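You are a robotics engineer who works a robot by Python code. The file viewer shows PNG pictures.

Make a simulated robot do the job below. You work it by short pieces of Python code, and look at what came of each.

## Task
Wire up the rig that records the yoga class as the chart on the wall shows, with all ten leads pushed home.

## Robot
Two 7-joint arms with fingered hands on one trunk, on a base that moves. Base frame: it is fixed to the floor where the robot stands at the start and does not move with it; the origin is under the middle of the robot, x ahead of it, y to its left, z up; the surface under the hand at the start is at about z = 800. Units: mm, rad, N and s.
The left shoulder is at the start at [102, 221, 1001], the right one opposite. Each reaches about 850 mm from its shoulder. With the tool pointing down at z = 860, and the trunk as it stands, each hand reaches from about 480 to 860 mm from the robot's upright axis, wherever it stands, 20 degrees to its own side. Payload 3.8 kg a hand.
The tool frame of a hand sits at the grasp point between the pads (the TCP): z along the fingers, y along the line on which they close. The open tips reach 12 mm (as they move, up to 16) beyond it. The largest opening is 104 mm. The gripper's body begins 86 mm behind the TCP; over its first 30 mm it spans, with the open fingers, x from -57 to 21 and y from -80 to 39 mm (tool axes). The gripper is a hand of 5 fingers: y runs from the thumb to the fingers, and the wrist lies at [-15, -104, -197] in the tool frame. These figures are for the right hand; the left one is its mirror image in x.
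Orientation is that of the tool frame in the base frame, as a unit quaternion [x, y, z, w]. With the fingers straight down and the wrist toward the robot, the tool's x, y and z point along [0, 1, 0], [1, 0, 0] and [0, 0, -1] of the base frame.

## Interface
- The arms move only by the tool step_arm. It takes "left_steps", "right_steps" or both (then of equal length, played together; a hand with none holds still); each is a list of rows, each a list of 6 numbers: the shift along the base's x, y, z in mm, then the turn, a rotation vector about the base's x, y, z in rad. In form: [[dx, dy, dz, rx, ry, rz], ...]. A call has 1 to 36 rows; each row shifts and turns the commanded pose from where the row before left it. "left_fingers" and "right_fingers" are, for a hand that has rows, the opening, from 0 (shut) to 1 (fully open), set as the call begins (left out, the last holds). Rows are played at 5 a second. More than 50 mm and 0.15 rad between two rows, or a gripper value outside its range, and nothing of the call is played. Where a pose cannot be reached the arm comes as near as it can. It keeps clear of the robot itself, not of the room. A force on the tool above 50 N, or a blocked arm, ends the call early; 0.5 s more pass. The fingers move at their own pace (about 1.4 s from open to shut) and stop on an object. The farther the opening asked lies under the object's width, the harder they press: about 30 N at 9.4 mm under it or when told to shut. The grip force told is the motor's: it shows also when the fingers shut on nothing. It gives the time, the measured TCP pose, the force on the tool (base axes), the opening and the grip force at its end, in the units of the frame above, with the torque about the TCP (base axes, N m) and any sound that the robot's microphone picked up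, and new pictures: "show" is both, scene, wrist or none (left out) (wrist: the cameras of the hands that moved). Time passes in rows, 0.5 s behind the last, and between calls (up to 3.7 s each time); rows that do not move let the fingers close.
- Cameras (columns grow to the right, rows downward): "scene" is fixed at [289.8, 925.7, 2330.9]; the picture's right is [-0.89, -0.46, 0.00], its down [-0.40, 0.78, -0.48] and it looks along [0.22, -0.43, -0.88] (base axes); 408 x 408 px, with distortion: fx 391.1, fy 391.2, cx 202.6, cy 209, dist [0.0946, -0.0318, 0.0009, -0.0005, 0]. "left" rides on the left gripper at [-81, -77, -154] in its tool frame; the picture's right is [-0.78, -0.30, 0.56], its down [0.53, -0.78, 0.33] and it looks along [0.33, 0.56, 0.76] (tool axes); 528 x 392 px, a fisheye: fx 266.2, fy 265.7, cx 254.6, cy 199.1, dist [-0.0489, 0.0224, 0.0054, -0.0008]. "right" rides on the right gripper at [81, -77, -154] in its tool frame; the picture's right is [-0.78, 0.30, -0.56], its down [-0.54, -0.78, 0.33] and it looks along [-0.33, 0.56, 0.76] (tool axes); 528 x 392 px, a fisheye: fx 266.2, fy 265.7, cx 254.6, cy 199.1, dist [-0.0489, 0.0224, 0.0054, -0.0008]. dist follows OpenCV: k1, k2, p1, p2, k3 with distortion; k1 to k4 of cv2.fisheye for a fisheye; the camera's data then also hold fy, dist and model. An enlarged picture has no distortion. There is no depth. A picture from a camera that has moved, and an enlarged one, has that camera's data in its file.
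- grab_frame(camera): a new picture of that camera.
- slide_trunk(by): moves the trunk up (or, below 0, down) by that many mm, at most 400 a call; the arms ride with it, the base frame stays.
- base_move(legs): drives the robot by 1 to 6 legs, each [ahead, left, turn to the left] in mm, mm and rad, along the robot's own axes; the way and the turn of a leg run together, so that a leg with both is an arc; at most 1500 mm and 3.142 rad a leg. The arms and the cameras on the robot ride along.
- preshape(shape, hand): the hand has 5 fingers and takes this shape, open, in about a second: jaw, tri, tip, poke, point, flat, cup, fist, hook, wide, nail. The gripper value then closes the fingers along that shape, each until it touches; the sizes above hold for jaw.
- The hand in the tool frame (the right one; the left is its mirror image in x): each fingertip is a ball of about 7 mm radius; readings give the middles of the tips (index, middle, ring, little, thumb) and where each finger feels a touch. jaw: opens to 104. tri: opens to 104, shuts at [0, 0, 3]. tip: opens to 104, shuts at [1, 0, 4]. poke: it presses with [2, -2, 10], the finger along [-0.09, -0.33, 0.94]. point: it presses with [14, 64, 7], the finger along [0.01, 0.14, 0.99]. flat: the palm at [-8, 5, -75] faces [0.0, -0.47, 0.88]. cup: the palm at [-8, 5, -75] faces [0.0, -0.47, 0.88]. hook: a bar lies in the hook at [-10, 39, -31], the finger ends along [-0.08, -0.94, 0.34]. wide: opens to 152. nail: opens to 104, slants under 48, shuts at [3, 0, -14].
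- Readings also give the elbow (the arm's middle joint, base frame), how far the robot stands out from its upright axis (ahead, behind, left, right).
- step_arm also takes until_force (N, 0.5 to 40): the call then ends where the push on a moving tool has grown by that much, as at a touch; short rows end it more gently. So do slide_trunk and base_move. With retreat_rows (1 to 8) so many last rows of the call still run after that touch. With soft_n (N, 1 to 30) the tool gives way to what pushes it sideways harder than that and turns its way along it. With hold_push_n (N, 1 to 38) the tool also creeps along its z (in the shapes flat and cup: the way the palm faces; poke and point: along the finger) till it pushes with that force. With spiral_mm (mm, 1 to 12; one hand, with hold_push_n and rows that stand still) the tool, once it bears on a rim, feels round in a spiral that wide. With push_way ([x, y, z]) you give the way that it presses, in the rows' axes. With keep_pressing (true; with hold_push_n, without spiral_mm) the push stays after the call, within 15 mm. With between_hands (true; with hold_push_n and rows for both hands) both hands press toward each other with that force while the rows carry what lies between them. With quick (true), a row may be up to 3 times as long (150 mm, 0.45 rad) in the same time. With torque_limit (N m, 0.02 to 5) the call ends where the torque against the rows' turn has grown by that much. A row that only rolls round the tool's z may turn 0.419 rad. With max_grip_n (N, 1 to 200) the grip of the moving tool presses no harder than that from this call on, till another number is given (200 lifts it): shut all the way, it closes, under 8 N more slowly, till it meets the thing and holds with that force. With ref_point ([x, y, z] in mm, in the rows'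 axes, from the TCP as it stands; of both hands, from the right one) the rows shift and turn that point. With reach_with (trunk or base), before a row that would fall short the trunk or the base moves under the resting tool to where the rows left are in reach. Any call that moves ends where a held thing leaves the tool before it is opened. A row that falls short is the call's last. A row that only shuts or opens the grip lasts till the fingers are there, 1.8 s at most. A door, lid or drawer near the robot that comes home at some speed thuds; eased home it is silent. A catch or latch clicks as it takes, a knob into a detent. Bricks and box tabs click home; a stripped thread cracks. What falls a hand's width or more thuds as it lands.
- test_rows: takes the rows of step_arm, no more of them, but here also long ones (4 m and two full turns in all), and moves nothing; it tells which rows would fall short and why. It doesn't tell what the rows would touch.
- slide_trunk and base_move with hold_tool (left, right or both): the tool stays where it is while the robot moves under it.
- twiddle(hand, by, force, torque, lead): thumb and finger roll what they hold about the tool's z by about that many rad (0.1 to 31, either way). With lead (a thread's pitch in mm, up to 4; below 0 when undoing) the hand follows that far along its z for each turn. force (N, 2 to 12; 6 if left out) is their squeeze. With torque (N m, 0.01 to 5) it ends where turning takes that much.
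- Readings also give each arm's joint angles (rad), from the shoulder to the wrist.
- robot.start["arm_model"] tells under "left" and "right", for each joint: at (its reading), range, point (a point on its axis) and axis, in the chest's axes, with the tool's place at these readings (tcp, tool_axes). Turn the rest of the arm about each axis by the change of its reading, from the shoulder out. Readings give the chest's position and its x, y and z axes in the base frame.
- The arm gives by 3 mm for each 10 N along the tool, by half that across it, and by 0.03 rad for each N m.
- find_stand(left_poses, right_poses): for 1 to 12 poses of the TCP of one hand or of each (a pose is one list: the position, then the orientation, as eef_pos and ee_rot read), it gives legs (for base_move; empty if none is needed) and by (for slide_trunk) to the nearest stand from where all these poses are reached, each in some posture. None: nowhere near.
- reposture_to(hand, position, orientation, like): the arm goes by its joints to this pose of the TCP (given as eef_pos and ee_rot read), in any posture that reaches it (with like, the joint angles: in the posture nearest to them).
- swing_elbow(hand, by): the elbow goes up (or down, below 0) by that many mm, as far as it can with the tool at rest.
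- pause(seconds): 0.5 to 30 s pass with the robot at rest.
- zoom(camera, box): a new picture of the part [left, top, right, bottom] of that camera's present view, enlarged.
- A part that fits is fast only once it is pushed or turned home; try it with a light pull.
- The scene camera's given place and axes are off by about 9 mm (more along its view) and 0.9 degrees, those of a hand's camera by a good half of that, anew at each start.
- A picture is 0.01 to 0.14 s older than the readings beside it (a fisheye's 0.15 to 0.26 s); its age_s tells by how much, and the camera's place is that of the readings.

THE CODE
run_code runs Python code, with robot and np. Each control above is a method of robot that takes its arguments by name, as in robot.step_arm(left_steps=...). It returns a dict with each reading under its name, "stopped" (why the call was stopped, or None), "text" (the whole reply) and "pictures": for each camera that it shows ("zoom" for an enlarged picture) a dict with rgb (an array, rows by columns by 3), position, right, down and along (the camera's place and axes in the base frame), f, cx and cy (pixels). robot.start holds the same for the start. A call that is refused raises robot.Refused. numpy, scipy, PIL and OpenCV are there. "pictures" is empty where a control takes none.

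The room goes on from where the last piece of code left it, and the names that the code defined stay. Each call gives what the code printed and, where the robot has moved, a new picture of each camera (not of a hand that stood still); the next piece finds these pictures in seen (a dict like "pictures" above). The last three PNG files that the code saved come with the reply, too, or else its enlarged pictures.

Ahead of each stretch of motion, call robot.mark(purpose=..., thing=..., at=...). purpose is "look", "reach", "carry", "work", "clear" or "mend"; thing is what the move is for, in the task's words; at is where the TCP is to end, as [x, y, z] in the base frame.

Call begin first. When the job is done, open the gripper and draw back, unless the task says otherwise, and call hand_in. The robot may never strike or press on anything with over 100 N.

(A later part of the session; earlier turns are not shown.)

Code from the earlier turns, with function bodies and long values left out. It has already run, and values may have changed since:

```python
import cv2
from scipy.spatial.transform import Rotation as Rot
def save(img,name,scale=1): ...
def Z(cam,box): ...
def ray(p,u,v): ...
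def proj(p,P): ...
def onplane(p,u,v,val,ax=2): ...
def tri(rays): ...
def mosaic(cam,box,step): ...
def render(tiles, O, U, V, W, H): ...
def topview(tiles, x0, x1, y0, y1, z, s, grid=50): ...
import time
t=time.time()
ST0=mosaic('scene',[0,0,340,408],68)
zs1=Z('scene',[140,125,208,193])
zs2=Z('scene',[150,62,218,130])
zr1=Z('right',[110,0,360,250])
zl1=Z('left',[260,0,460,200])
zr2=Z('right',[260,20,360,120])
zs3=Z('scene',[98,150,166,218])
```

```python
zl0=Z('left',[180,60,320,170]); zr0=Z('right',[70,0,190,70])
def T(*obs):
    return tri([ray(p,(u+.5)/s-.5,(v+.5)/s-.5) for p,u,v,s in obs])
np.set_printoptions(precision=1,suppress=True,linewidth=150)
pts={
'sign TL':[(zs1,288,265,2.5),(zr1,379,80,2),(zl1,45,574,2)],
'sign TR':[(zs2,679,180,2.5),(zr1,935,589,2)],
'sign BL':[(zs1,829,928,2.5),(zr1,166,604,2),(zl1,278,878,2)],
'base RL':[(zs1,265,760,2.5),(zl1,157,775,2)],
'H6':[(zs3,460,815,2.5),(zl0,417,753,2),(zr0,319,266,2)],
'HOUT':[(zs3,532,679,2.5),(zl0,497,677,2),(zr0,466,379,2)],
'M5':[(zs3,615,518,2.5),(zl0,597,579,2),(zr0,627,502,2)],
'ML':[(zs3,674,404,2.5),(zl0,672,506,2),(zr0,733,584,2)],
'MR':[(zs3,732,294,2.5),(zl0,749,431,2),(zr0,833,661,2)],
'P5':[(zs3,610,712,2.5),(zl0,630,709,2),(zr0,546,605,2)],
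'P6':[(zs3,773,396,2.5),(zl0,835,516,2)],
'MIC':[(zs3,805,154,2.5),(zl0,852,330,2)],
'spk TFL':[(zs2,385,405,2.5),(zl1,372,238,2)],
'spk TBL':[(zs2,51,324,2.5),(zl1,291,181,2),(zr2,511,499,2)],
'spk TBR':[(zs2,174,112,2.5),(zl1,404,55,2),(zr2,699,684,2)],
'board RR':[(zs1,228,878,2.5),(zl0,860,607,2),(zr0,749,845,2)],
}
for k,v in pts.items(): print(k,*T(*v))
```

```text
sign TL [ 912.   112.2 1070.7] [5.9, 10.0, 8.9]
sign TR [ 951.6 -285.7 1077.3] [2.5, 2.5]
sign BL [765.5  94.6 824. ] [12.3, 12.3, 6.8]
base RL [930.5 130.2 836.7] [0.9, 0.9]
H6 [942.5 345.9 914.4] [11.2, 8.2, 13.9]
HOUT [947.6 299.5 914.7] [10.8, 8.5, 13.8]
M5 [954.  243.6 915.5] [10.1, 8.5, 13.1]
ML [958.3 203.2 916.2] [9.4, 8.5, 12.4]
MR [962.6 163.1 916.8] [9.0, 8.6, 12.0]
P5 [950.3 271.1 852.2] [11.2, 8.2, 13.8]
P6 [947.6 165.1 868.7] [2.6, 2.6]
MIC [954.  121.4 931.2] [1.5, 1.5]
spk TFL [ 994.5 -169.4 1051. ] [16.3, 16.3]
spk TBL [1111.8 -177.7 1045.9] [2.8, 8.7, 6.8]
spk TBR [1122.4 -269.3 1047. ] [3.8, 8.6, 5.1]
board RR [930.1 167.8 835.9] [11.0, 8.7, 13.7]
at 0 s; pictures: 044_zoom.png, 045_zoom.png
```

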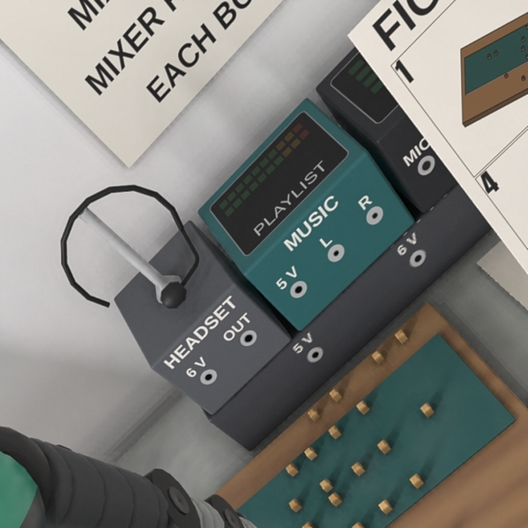

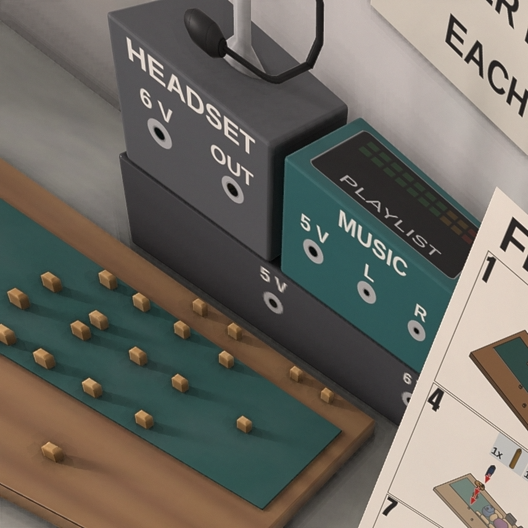

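```python
z=Z('scene',[220,130,408,340]); save(z['rgb'],'a.png',2.5)
z=Z('scene',[170,0,330,150]); save(z['rgb'],'b.png',2.5)
z=Z('left',[110,250,300,392]); save(z['rgb'],'c.png',2)
import os; print(os.listdir('.')[:10], os.cpu_count())
```

```text
['now.json', '.link', '.new', 'a.png', '.mark', 'c.png', '.shown', 'printed.txt', 'pics', 'b.png'] 2
at 0 s; pictures: a.png, b.png, c.png
```

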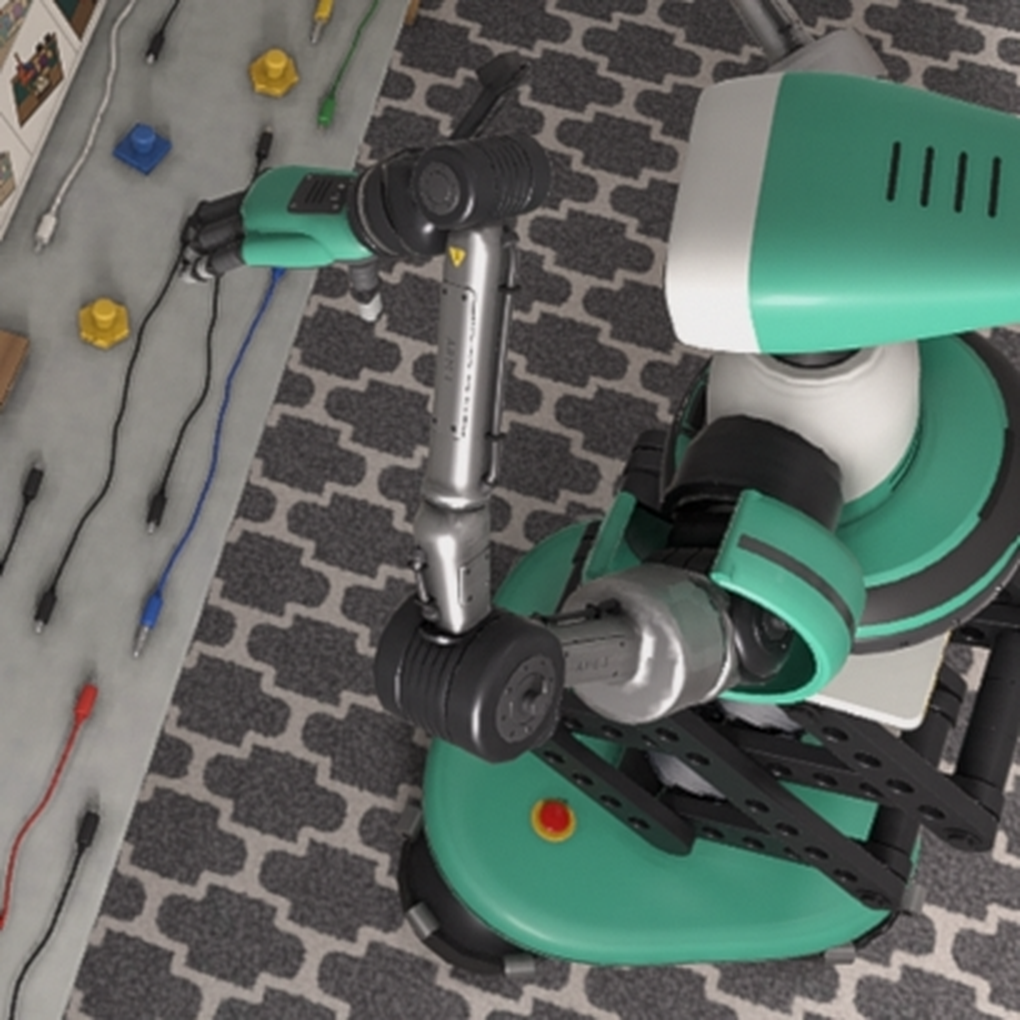

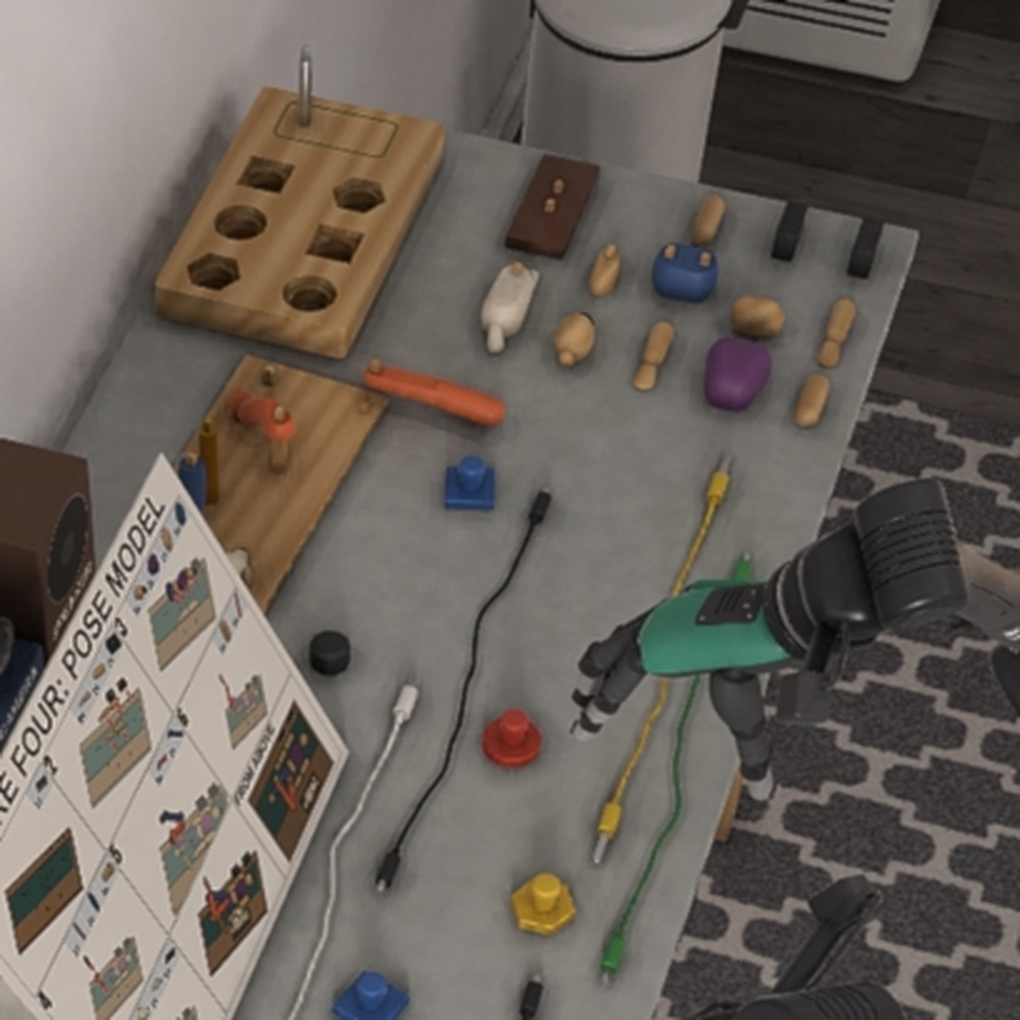

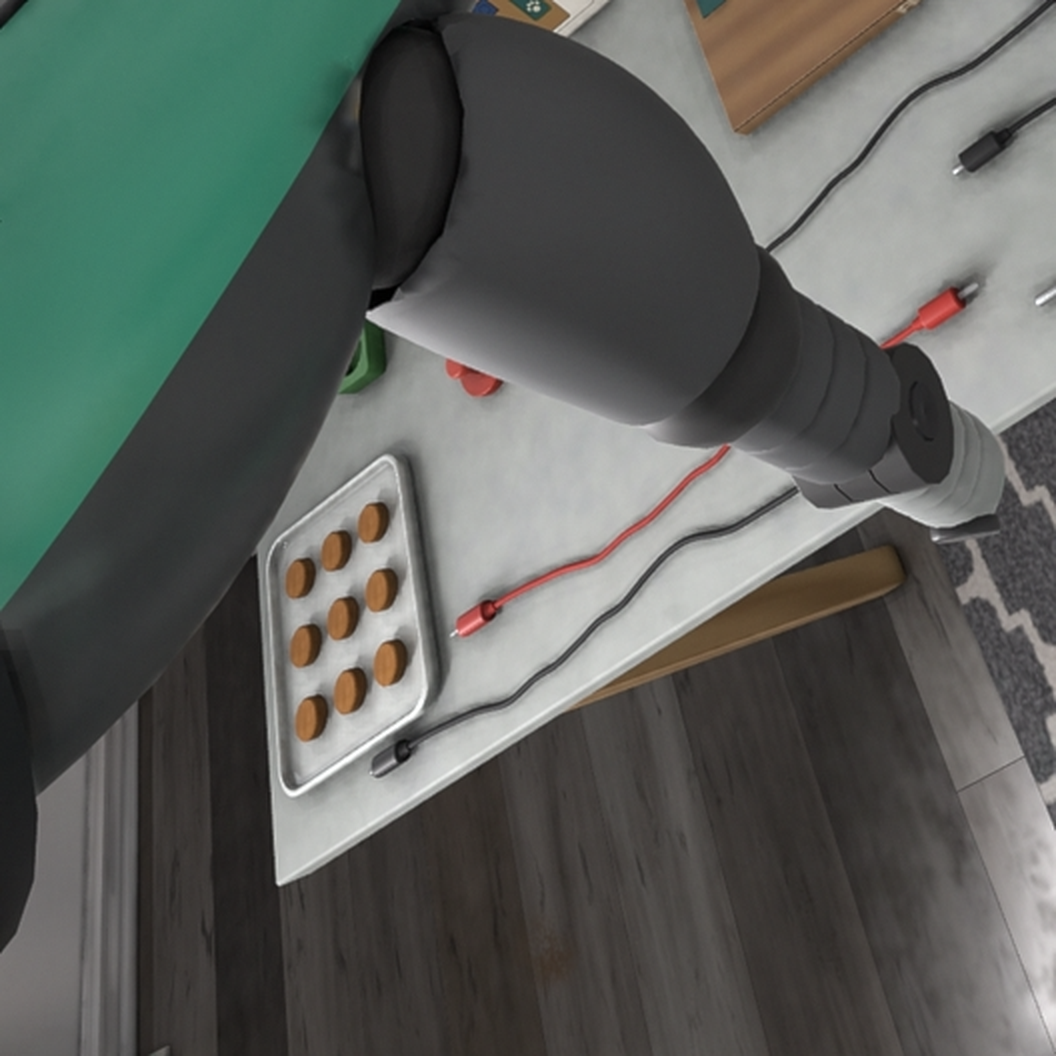

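```python
def handmosaic(cam,step=132):
    tiles=[]
    for y in range(0,392,step):
        y=min(y,392-step)
        for x in range(0,528,step):
            try: tiles.append(Z(cam,[x,y,x+step,y+step]))
            except Exception as e: print(x,y,e)
    return tiles
LT0=handmosaic('left'); RT0=handmosaic('right')
ang=np.radians(6.3); nT=np.array([np.cos(ang),np.sin(ang),0]); lT=np.array([-np.sin(ang),np.cos(ang),0]); up=np.array([0,0,1.])
# sign plane
TL=np.array([912,112,1070.]);BL=np.array([765,94,815.]);
vs=(BL-TL)/np.linalg.norm(BL-TL)
ims=[render(t,TL+20*lT-20*vs,-lT/1.2,vs/1.2,540,420) for t in (ST0,LT0,RT0)]
save(np.hstack(ims),'a.png')
O=1100*nT+450*lT+1450*up
ims=[render(t,O,-lT/0.7,-up/0.7,540,420) for t in (ST0,LT0,RT0)]
save(np.hstack(ims),'b.png')
save(np.vstack([topview(t,350,1000,-800,700,810,0.8,0) for t in (ST0,LT0,RT0)]),'c.png')
```

```text
at 0 s; pictures: a.png, b.png, c.png
```

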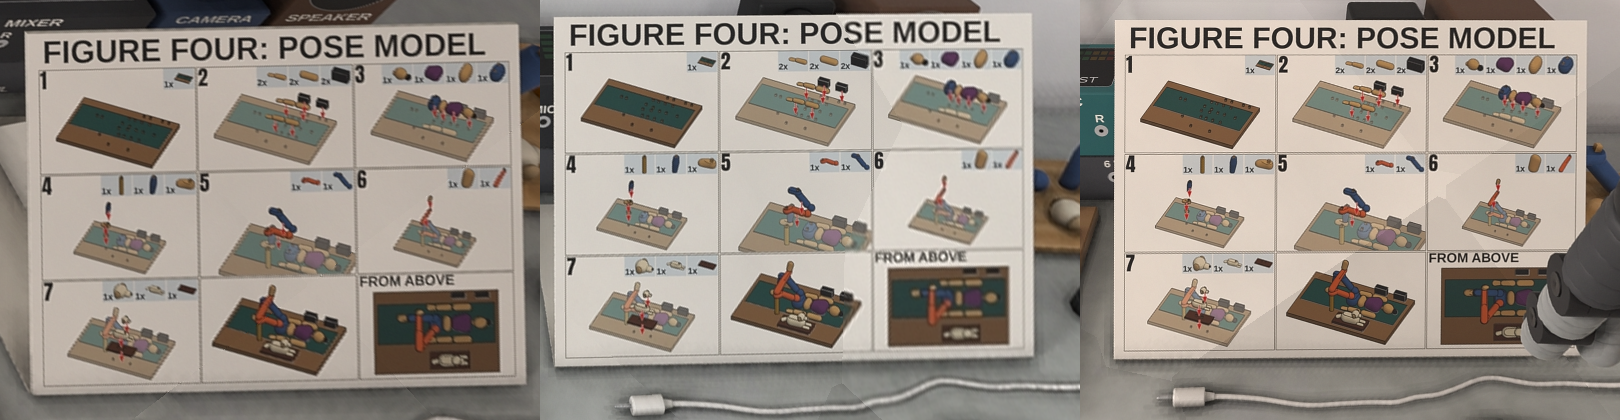

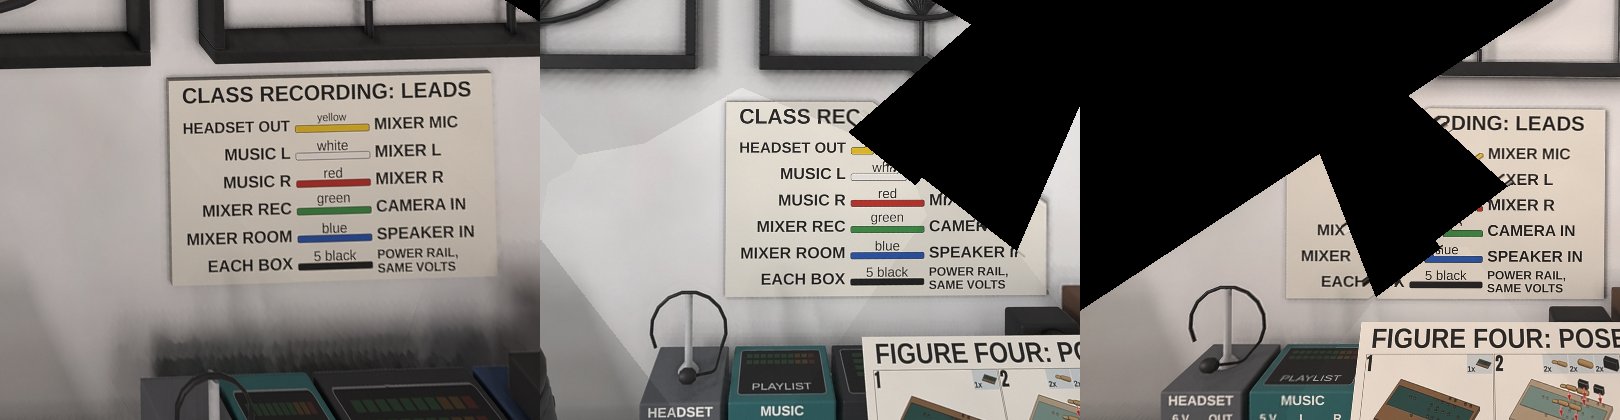

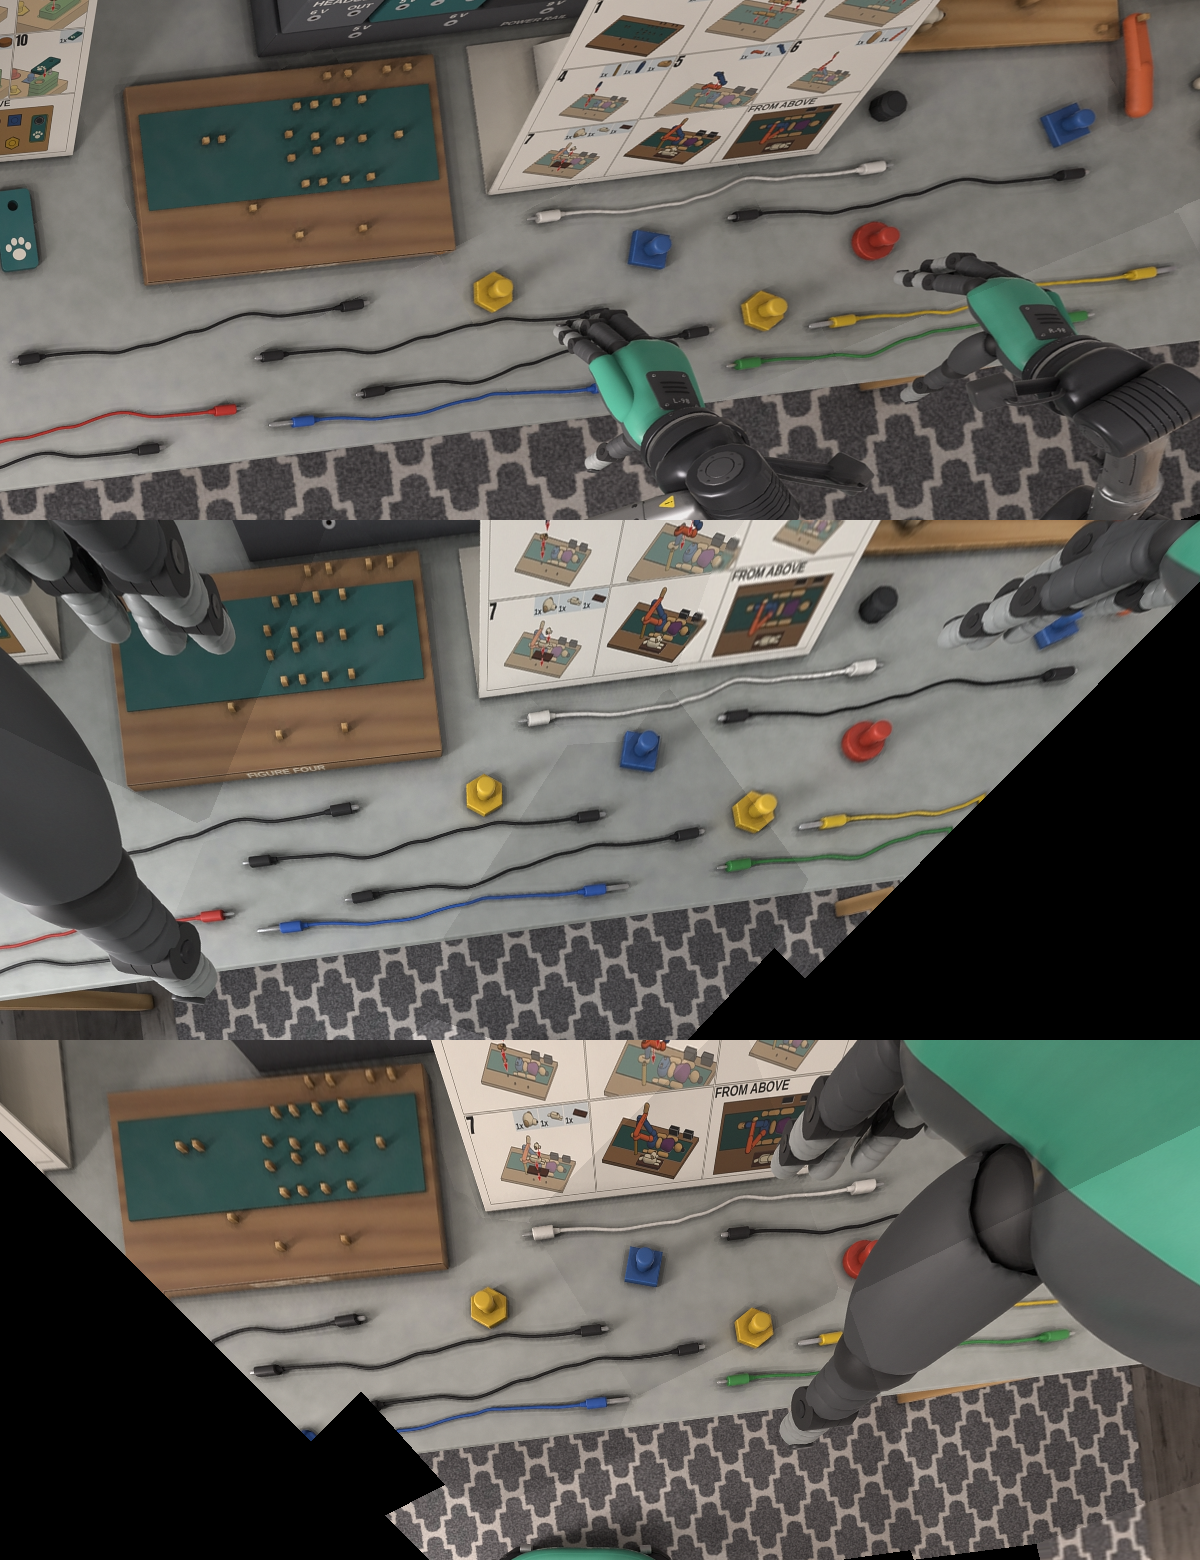

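```python
from scipy.optimize import least_squares
from scipy.sparse import lil_matrix
CAL={'scene':np.zeros(6),'left':np.zeros(6),'right':np.zeros(6)}
def axes(p): 
    M=np.stack([p['right'],p['down'],p['along']],1).astype(float)
    u,_,vt=np.linalg.svd(M); return u@vt
def corr(p,cam,cal=None):
    c=(cal or CAL)[cam]; M=axes(p); q=dict(p)
    q['position']=np.array(p['position'],float)+M@c[:3]
    M2=M@Rot.from_rotvec(c[3:]).as_matrix()
    q['right'],q['down'],q['along']=M2.T; q['raw']=p; q['cam']=cam
    return q
def C(tiles,cam): return [corr(t,cam) for t in tiles]
VIEWS={}  # id -> (cam,pos,M)
OBS=[]    # (view, pointid, dir_cam, sigma_rad)
def addview(vid,cam,p): VIEWS[vid]=(cam,np.array(p['position'],float),axes(p))
def addobs3(vid,pid,pc,P,sig=0.0006):
    # pc: corrected picture used for rendering; P a 3D point on the ray
    d=axes(pc).T@(np.array(P)-pc['position']); OBS.append((vid,pid,d/np.linalg.norm(d),sig))
addview('S','scene',ST0[0]);addview('L0','left',LT0[0]);addview('R0','right',RT0[0])
sift=cv2.SIFT_create()
def planematch(name,sets,O,U,V,W,H,maxd=40,nmax=40,sig=0.0006):
    O,U,V=map(np.array,(O,U,V))
    g={k:cv2.createCLAHE(2.0,(4,4)).apply(cv2.cvtColor(render(t,O,U,V,W,H),cv2.COLOR_RGB2GRAY)) for k,t in sets.items()}
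    keys=list(sets); ref=keys[0]
    k0,d0=sift.detectAndCompute(g[ref],None)
    cor=cv2.goodFeaturesToTrack(g[ref],nmax,0.05,min(W,H)/10)[:,0]
    cnt={}
    for k in keys[1:]:
        k1,d1=sift.detectAndCompute(g[k],None)
        a=np.array([q.pt for q in k0]);b=np.array([q.pt for q in k1])
        mask=(np.linalg.norm(a[:,None]-b[None],axis=2)<maxd).astype(np.uint8)
        m=[x[0] for x in cv2.BFMatcher().knnMatch(d0,d1,2,mask=mask) if len(x)==2 and x[0].distance<0.75*x[1].distance]
        if len(m)<12: cnt[k]='few';continue
        Hm,inl=cv2.findHomography(a[[x.queryIdx for x in m]],b[[x.trainIdx for x in m]],cv2.RANSAC,1.5)
        w=cv2.warpPerspective(g[k],Hm,(W,H),flags=cv2.WARP_INVERSE_MAP|cv2.INTER_CUBIC)
        n=0
        for i,(u,v) in enumerate(cor.astype(int)):
            r=14
            if u<r+4 or v<r+4 or u>W-r-5 or v>H-r-5: continue
            res=cv2.matchTemplate(w[v-r-3:v+r+4,u-r-3:u+r+4],g[ref][v-r:v+r+1,u-r:u+r+1],cv2.TM_CCOEFF_NORMED)
            _,mx,_,(a_,b_)=cv2.minMaxLoc(res)
            if mx<0.85 or a_ in(0,6) or b_ in (0,6): continue
            du=a_-3+0.5*(res[b_,a_-1]-res[b_,a_+1])/(res[b_,a_-1]-2*mx+res[b_,a_+1]); dv=b_-3+0.5*(res[b_-1,a_]-res[b_+1,a_])/(res[b_-1,a_]-2*mx+res[b_+1,a_])
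            q=Hm@[u+du,v+dv,1];q=q[:2]/q[2]; pid=f'{name}{i}'
            if not any(o[0]==ref and o[1]==pid for o in OBS): addobs3(ref,pid,sets[ref][0],O+u*U+v*V,sig)
            addobs3(k,pid,sets[k][0],O+q[0]*U+q[1]*V,sig); n+=1
        cnt[k]=(int(inl.sum()),n)
    print(name,cnt)
sets={'S':C(ST0,'scene'),'L0':C(LT0,'left'),'R0':C(RT0,'right')}
planematch('sign',sets,TL-8*lT+8*vs,-lT/1.5,vs/1.5,570,410,60)
planematch('chart',sets,1100*nT+200*lT+1320*up,-lT/1.2,-up/1.2,600,360,110)
planematch('floor',sets,[650,700,3],[0,-1/.6,0],[-1/.6,0,0],900,300,25,60)
for k in ['H6','HOUT','M5','ML','MR','P5','P6','MIC']:
    for p,u,v,s in pts[k]:
        vid='S' if p is zs3 else 'L0' if p is zl0 else 'R0'
        o,d=ray(p,(u+.5)/s-.5,(v+.5)/s-.5); addobs3(vid,k,p,o+d*500,0.0007)
print(len(OBS))
```

```text
sign {'L0': (651, 25), 'R0': (563, 28)}
chart {'L0': (464, 26), 'R0': (323, 15)}
floor {'L0': (2369, 17), 'R0': (12, 0)}
208
at 0 s; pictures: none, as the robot has not moved
```

```python
PTS={}; VOFF={}
def BA(verbose=True,viewsig=(0.4,0.0008),extra=None):
    global PTS
    from collections import Counter
    cn=Counter(o[1] for o in OBS); pids=[p for p in cn if cn[p]>=2]; pi={p:i for i,p in enumerate(pids)}
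    obs=[o for o in OBS if o[1] in pi]; cams=['scene','left','right']; vids=list(VIEWS); vi={v:i for i,v in enumerate(vids)}
    oc=np.array([cams.index(VIEWS[o[0]][0]) for o in obs]); ov=np.array([vi[o[0]] for o in obs]); op=np.array([pi[o[1]] for o in obs])
    pos=np.array([VIEWS[o[0]][1] for o in obs]); M=np.array([VIEWS[o[0]][2] for o in obs]); D=np.array([o[2] for o in obs]); sg=np.array([o[3] for o in obs])
    e1=np.cross(D,[0,1,0]);e1/=np.linalg.norm(e1,axis=1)[:,None];e2=np.cross(D,e1)
    P0=[]
    for p in pids:
        if p in PTS: P0.append(PTS[p])
        else: P0.append(tri([(VIEWS[o[0]][1],VIEWS[o[0]][2]@o[2]) for o in obs if o[1]==p])[0])
    nv=len(vids); n0=18+6*nv+4
    sc=np.array([1,1,1,1e-3,1e-3,1e-3])
    x0=np.concatenate([CAL[c]/sc for c in cams]+[np.zeros(6*nv),[110.,1100,975,915],np.ravel(P0)])
    fl=[pi[p] for p in pids if p.startswith('floor')]; ch=[pi[p] for p in pids if p.startswith('chart')]
    sk=[pi[p] for p in pids if p in BOXS]; sk2=[pi[p] for p in pids if p in RAILS]
    def geo(x):
        c=x[:18].reshape(3,6)*sc; v=x[18:18+6*nv].reshape(nv,6)*sc; P=x[n0:].reshape(-1,3)
        t=c[oc,:3]+v[ov,:3]; R=Rot.from_rotvec(c[oc,3:]+v[ov,3:]).as_matrix()
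        X=np.einsum('nji,nj->ni',M,P[op]-pos)-t; X=np.einsum('nji,nj->ni',R,X); X/=np.linalg.norm(X,axis=1)[:,None]
        return c,v,P,np.stack([(X*e1).sum(1),(X*e2).sum(1)],1)
    def f(x):
        c,v,P,r=geo(x); a,dw,dr,zs=x[n0-4:n0]; n=np.array([np.cos(a/1e3),np.sin(a/1e3),0])
        r=r/sg[:,None]; rn=np.linalg.norm(r,axis=1,keepdims=True)+1e-9; r=r*np.sqrt(2*4*(np.sqrt(1+rn**2/4)-1))/rn
        out=[r.ravel(),c[0]/[5,5,7,.009,.009,.009],c[1]/[3,3,4,.005,.005,.005],c[2]/[3,3,4,.005,.005,.005],(v/([viewsig[0]]*3+[viewsig[1]]*3)).ravel(),
             (P[fl,2]-3)/15,(P[ch]@n-dw)/2,(P[sk+sk2]@n-dr)/0.5,(P[sk,2]-zs)/0.3]
        return np.concatenate(out)
    # sparsity
    m=len(f(x0)); S=lil_matrix((m,len(x0)),dtype=int)
    for i in range(len(obs)):
        for cols in (range(6*oc[i],6*oc[i]+6),range(18+6*ov[i],24+6*ov[i]),range(n0+3*op[i],n0+3*op[i]+3)):
            S[2*i:2*i+2,list(cols)]=1
    k=2*len(obs)
    for j in range(18+6*nv): S[k+j,j]=1
    k+=18+6*nv
    for j in fl+ch+sk+sk2+sk: S[k,n0+3*j:n0+3*j+3]=1; S[k,n0-4:n0]=1; k+=1
    from scipy.optimize._numdiff import approx_derivative
    import scipy.sparse.linalg as sl, scipy.sparse as sp
    x=x0
    for it in range(15):
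        J=approx_derivative(f,x,sparsity=S.tocsr(),method='2-point'); r=f(x)
        Hs=(J.T@J+1e-6*sp.eye(len(x))).tocsc(); dx=-sl.spsolve(Hs,J.T@r); x=x+dx
        if np.abs(dx).max()<0.01: break
    c,v,P,r=geo(x)
    for i,k in enumerate(cams): CAL[k]=c[i]
    for i,k in enumerate(vids): VOFF[k]=v[i]
    PTS={p:P[i] for p,i in pi.items()}
    cov=np.linalg.inv(Hs.toarray()); sd=np.sqrt(np.diag(cov))
    if verbose:
        for i,k in enumerate(cams): print(k,c[i]/sc,'+-',sd[6*i:6*i+6])
        print('angle mrad,wall,face,zsock',x[n0-4:n0],'+-',sd[n0-4:n0])
        print('rms mrad',{k:round(float(np.sqrt((r[ov==i]**2).mean())*1e3),2) for i,k in enumerate(vids) if (ov==i).any()})
    return x[n0-4:n0]
BOXS=['H6','HOUT','M5','ML','MR','MIC']; RAILS=['P5','P6']
BA()
for k in BOXS+RAILS: print(k,PTS[k])
print(np.mean([PTS[k][2] for k in PTS if k.startswith('floor')]))
sets={'S':C(ST0,'scene'),'L0':C(LT0,'left'),'R0':C(RT0,'right')}
OBS[:]=[o for o in OBS if not o[1].startswith('floor')]
for k in list(PTS):
    if k.startswith('floor'): del PTS[k]
planematch('floor',sets,[650,700,3],[0,-1/.6,0],[-1/.6,0,0],900,300,25,60)
BA()
for k in BOXS+RAILS: print(k,PTS[k])
save(np.vstack([topview(t,350,1000,-800,700,810,0.8,0) for t in sets.values()]),'c.png')
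```

```text
scene [ -0.9   0.   -8.4   0.4 -15.9   5.3] +- [3.7 3.4 4.8 2.4 2.5 3.3]
left [3.6 0.1 6.5 7.3 0.5 1.6] +- [2.1 2.1 2.4 3.  2.5 2.7]
right [ 0.5 -0.4 -4.5 -4.2 -1.5 -9.1] +- [2.2 2.2 2.4 3.  2.7 3. ]
angle mrad,wall,face,zsock [ 127.5 1159.8 1003.6  897.9] +- [4.2 3.3 3.2 2.8]
rms mrad {'S': 0.07, 'L0': 0.08, 'R0': 0.09}
H6 [966.3 355.3 898. ]
HOUT [972.3 307.8 897.9]
M5 [979.8 250.3 897.9]
ML [985.  208.8 897.9]
MR [990.3 167.1 897.9]
MIC [997.2 113.7 897.9]
P5 [976.1 278.4 832.2]
P6 [991.3 159.6 832.2]
4.635160154571445
floor {'L0': (2599, 17), 'R0': (2560, 18)}
scene [ -0.6   0.4  -8.1   0.6 -16.    5.3] +- [3.6 3.3 4.7 2.4 2.5 3.2]
left [3.7 0.2 6.7 7.6 0.5 1.6] +- [2.1 2.  2.4 3.  2.4 2.6]
right [ 0.8 -0.7 -4.8 -5.  -1.8 -9.2] +- [2.2 2.1 2.3 2.6 2.6 3. ]
angle mrad,wall,face,zsock [ 127.7 1159.8 1003.5  897.9] +- [4.2 3.1 3.1 2.7]
rms mrad {'S': 0.07, 'L0': 0.09, 'R0': 0.08}
H6 [966.3 355.2 898. ]
HOUT [972.2 307.7 897.9]
M5 [979.7 250.2 897.9]
ML [984.9 208.7 897.9]
MR [990.2 167.1 897.8]
MIC [997.2 113.6 897.9]
P5 [976.  278.3 832.2]
P6 [991.3 159.5 832.1]
at 0 s; pictures: c.png
```

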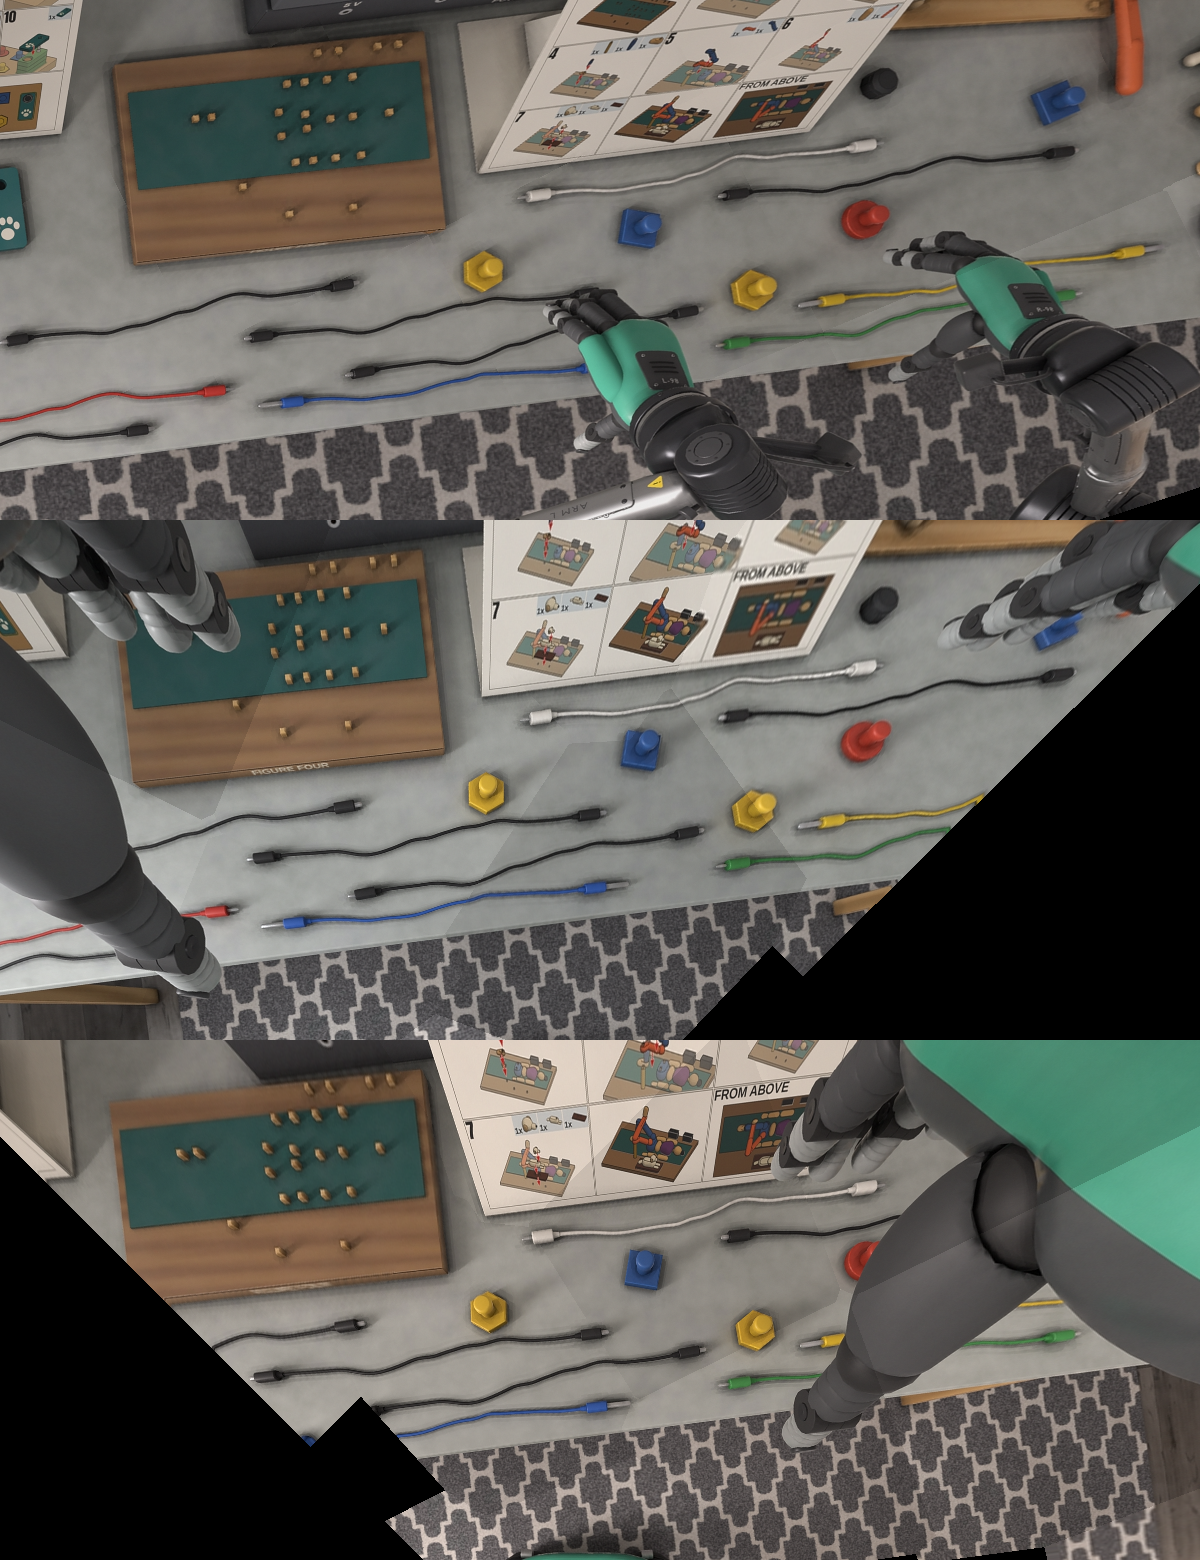

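```python
ANG=0.1277
def setang(a):
    global ANG,nT,lT,RT
    ANG=a; nT=np.array([np.cos(a),np.sin(a),0]); lT=np.array([-np.sin(a),np.cos(a),0]); RT=np.stack([nT,lT,up],1)
setang(0.1277)
def W(p): return RT@np.array(p,float)   # table -> base
def Tb(p): return RT.T@np.array(p,float)
def tview(tiles,n0,n1,l0,l1,z,s,grid=50):
    Wd=int((l1-l0)*s);H=int((n1-n0)*s)
    im=render(tiles,W([n1,l1,z]),-lT/s,-nT/s,Wd,H).copy()
    if grid:
        xs=range(int(np.ceil(n0/grid))*grid,int(n1)+1,grid); ys=range(int(np.ceil(l0/grid))*grid,int(l1)+1,grid)
        for x in xs:
            v=int(round((n1-x)*s)); cv2.putText(im,str(x),(2,v+4),0,0.4,(255,255,0),1)
            for y in ys: cv2.drawMarker(im,(int(round((l1-y)*s)),v),(0,255,255),cv2.MARKER_CROSS,5,1)
        for y in ys: cv2.putText(im,str(y),(int((l1-y)*s)-12,12),0,0.4,(255,255,0),1)
    return im
for k in ['sign TL','sign TR','sign BL','base RL','spk TBL','spk TBR','board RR']:
    P,e=tri([ray(corr(p,'scene' if p['rgb'].shape[0]==408 else 'left' if p['position'][1]>0 else 'right'),(u+.5)/s-.5,(v+.5)/s-.5) for p,u,v,s in pts[k]]); print(k,Tb(P),e)
for k in BOXS+RAILS: print(k,Tb(PTS[k]))
sets={'S':C(ST0,'scene'),'L0':C(LT0,'left'),'R0':C(RT0,'right')}
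save(np.vstack([np.hstack([tview(t,470,660,90,330,z,2.2) for t in sets.values()]) for z in (795,803)]),'a.png')
save(tview(sets['S'],430,1180,-1150,1000,797,0.9),'b.png')
```

```text
sign TL [ 943.4   -4.9 1058.3] [0.8, 1.5, 2.2]
sign TR [ 941.6 -422.1 1060.3] [0.0, 0.0]
sign BL [793.4  -4.9 798.6] [0.5, 0.6, 1.1]
base RL [982.5  -2.8 796.3] [1.9, 1.9]
spk TBL [1116.2 -333.6 1028.8] [1.0, 0.6, 1.1]
spk TBR [1116.1 -430.8 1029.2] [0.6, 0.8, 0.6]
board RR [971.7  48.4 812.7] [0.6, 0.6, 0.9]
H6 [1003.6  229.3  898. ]
HOUT [1003.5  181.4  897.9]
M5 [1003.6  123.4  897.9]
ML [1003.5   81.5  897.9]
MR [1003.5   39.6  897.8]
MIC [1003.5  -14.3  897.9]
P5 [1003.5  151.8  832.2]
P6 [1003.5   31.9  832.1]
at 0 s; pictures: a.png, b.png
```

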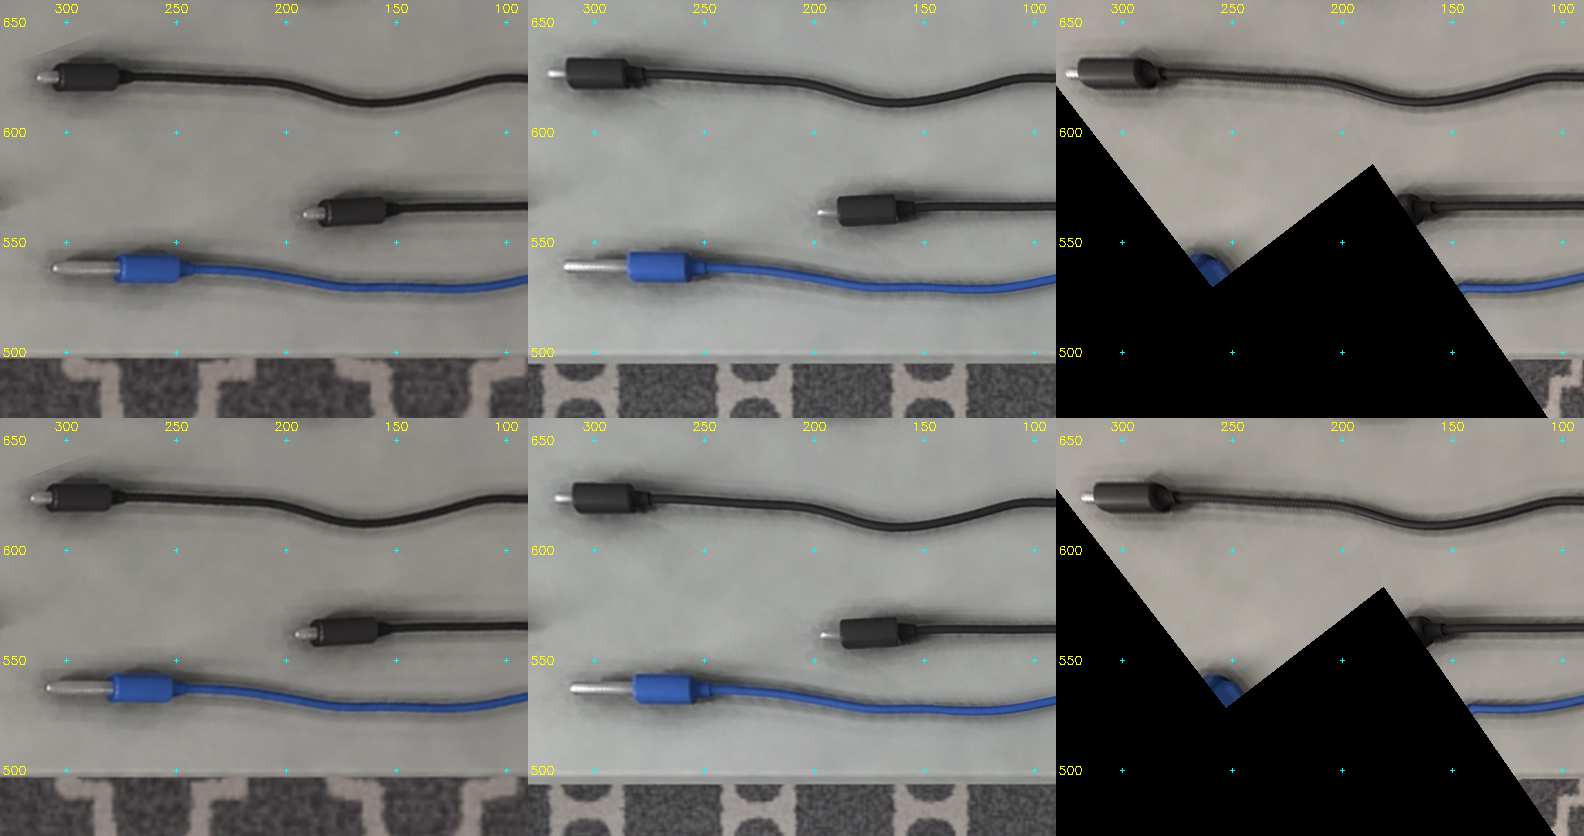

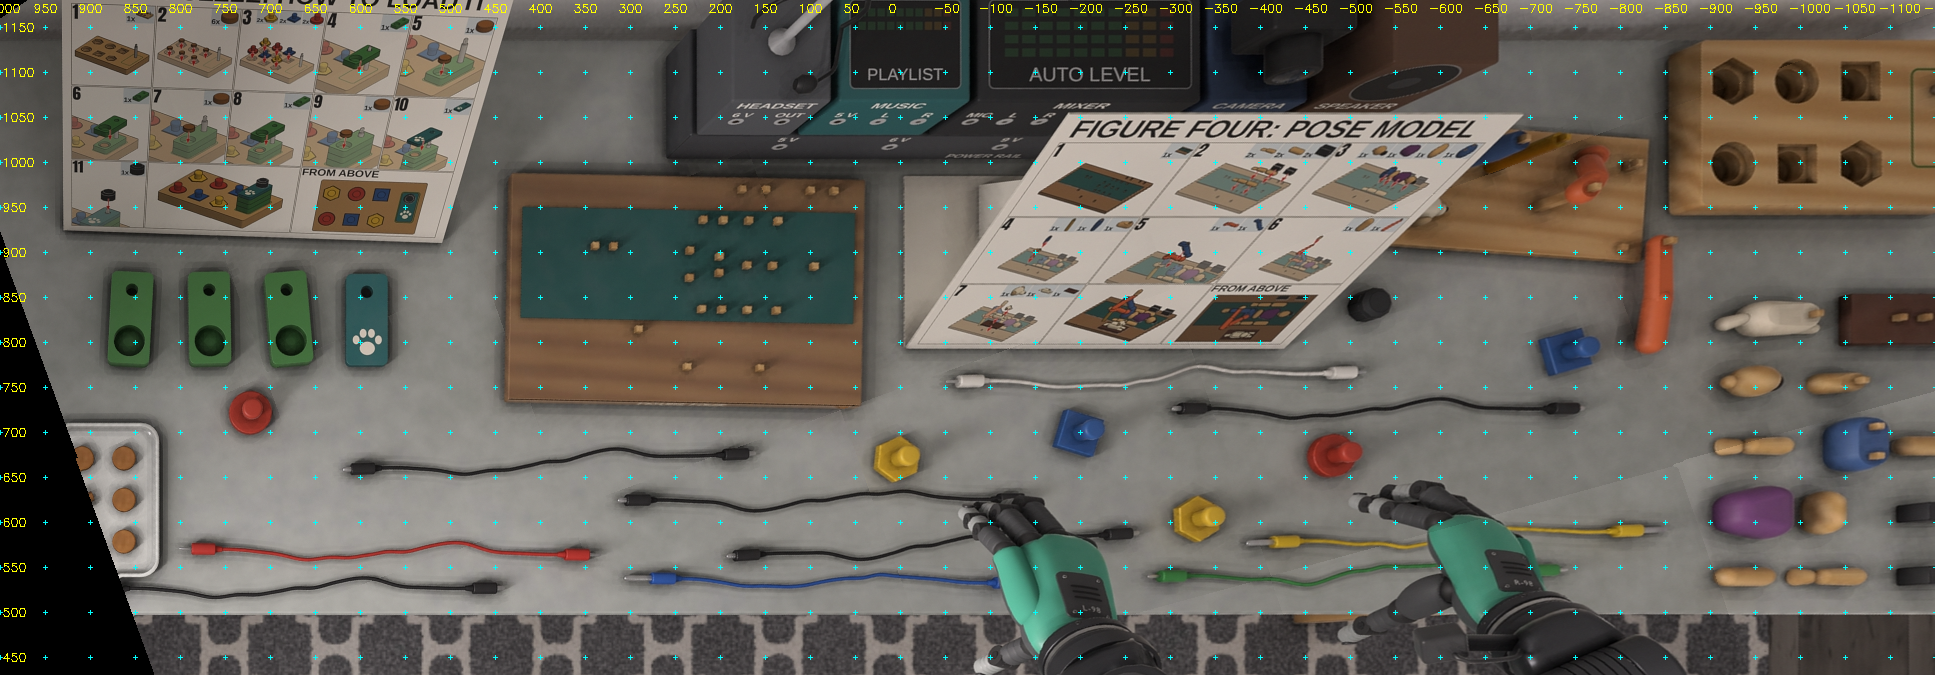

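```python
AM=robot.start['arm_model']
def rotm(a,t):
    K=np.array([[0,-a[2],a[1]],[a[2],0,-a[0]],[-a[1],a[0],0]]); return np.eye(3)+np.sin(t)*K+(1-np.cos(t))*K@K
class Arm:
    def __init__(s,h):
        m=AM[h]; s.q0=np.array(m['at']); s.lim=np.array(m['range']); s.p=np.array(m['point']); s.a=np.array(m['axis']); s.a/=np.linalg.norm(s.a,axis=1)[:,None]
        s.t=np.array(m['tcp']); M=np.array(m['tool_axes']).T; u,_,vt=np.linalg.svd(M); s.R=u@vt
    def fk(s,q):
        R=np.eye(3);t=np.zeros(3);P=[];A=[]
        for i in range(7):
            P.append(R@s.p[i]+t);A.append(R@s.a[i]); Ri=rotm(s.a[i],q[i]-s.q0[i])
            t=t+R@(s.p[i]-Ri@s.p[i]); R=R@Ri
        return R@s.t+t,R@s.R,np.array(P),np.array(A)
    def ik(s,p,R,q,it=60,cen=0.05):
        q=np.array(q,float); mid=s.lim.mean(1); hw=(s.lim[:,1]-s.lim[:,0])/2
        for k in range(it):
            t,Rc,P,A=s.fk(q); e=np.r_[(p-t)/300,Rot.from_matrix(R@Rc.T).as_rotvec()]
            J=np.vstack([np.cross(A,t-P).T/300,A.T]); Ji=J.T@np.linalg.inv(J@J.T+1e-3*np.eye(6))
            x=(q-mid)/hw; g=-cen*(4*x**7+0.3*x)*(k<it-8)
            dq=Ji@e+(np.eye(7)-Ji@J)@g; dq*=min(1,0.4/np.abs(dq).max()) if np.abs(dq).max()>0 else 1
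            q=np.clip(q+dq,s.lim[:,0],s.lim[:,1])
        t,Rc,P,A=s.fk(q); err=np.linalg.norm(p-t)+300*np.linalg.norm(Rot.from_matrix(R@Rc.T).as_rotvec())
        return q,err,float(np.min(np.minimum(q-s.lim[:,0],s.lim[:,1]-q))),P
ARM={h:Arm(h) for h in('left','right')}
st=robot.start
def chest(st): return np.array(st['chest position']),np.array(st['chest axes']).T
for h in ARM:
    cp,cR=chest(st); t,R,P,A=ARM[h].fk(st[h+'_joint angles']); print(h,cp+cR@t,st[h+'_eef_pos'],cp+cR@P[3],st[h+'_elbow'])
def toolR(h,head,theta,roll=0):
    # plug heading (table frame, deg), tilt theta of the fingers toward the plug tip, roll about the plug (+ = wrist toward the hand's own side)
    hd=np.radians(head)+ANG; a=np.array([np.cos(hd),np.sin(hd),0]); th=np.radians(theta)
    z=np.sin(th)*a-np.cos(th)*up; f=np.cos(th)*a+np.sin(th)*up
    x=f if h=='right' else -f; y=np.cross(z,x); R=np.stack([x,y,z],1)
    return rotm(a,np.radians(roll)*(1 if h=='right' else -1))@R
for h in ARM:
    R=toolR(h,0,40,30); print(h,Tb(R@np.array([-15 if h=='right' else 15,-104,-197])),Tb(R@np.array([81 if h=='right' else -81,-77,-154])))
def pose(p,R): return list(map(float,p))+list(map(float,Rot.from_matrix(R).as_quat()))
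for h,pp in (('left',[pose(W([985,229,898]),toolR('left',0,40,20)),pose(W([676,182,804]),toolR('left',-90,40))]),('right',[pose(W([985,32,832]),toolR('right',0,40,0))])):
    print(robot.find_stand(**{h+'_poses':pp})['text'])
```

```text
left [ 464.2  230.7 1224.7] [464.3, 230.4, 1229.9] [ 249.3  417.7 1163.6] [251.1, 419.0, 1164.8]
right [ 545.2 -145.  1126.4] [545.4, -146.8, 1131.1] [ 341.1 -367.3 1088. ] [342.1, -369.8, 1086.2]
left [-138.1  -19.4  174.3] [-36.9  18.3 185.8]
right [-138.1   19.4  174.3] [-36.9 -18.3 185.8]
legs: [[225.0, 0.0, 0.0]]
by: 0.0
legs: [[300.0, 225.0, 0.0]]
by: 0.0
at 0 s; pictures: scene
```

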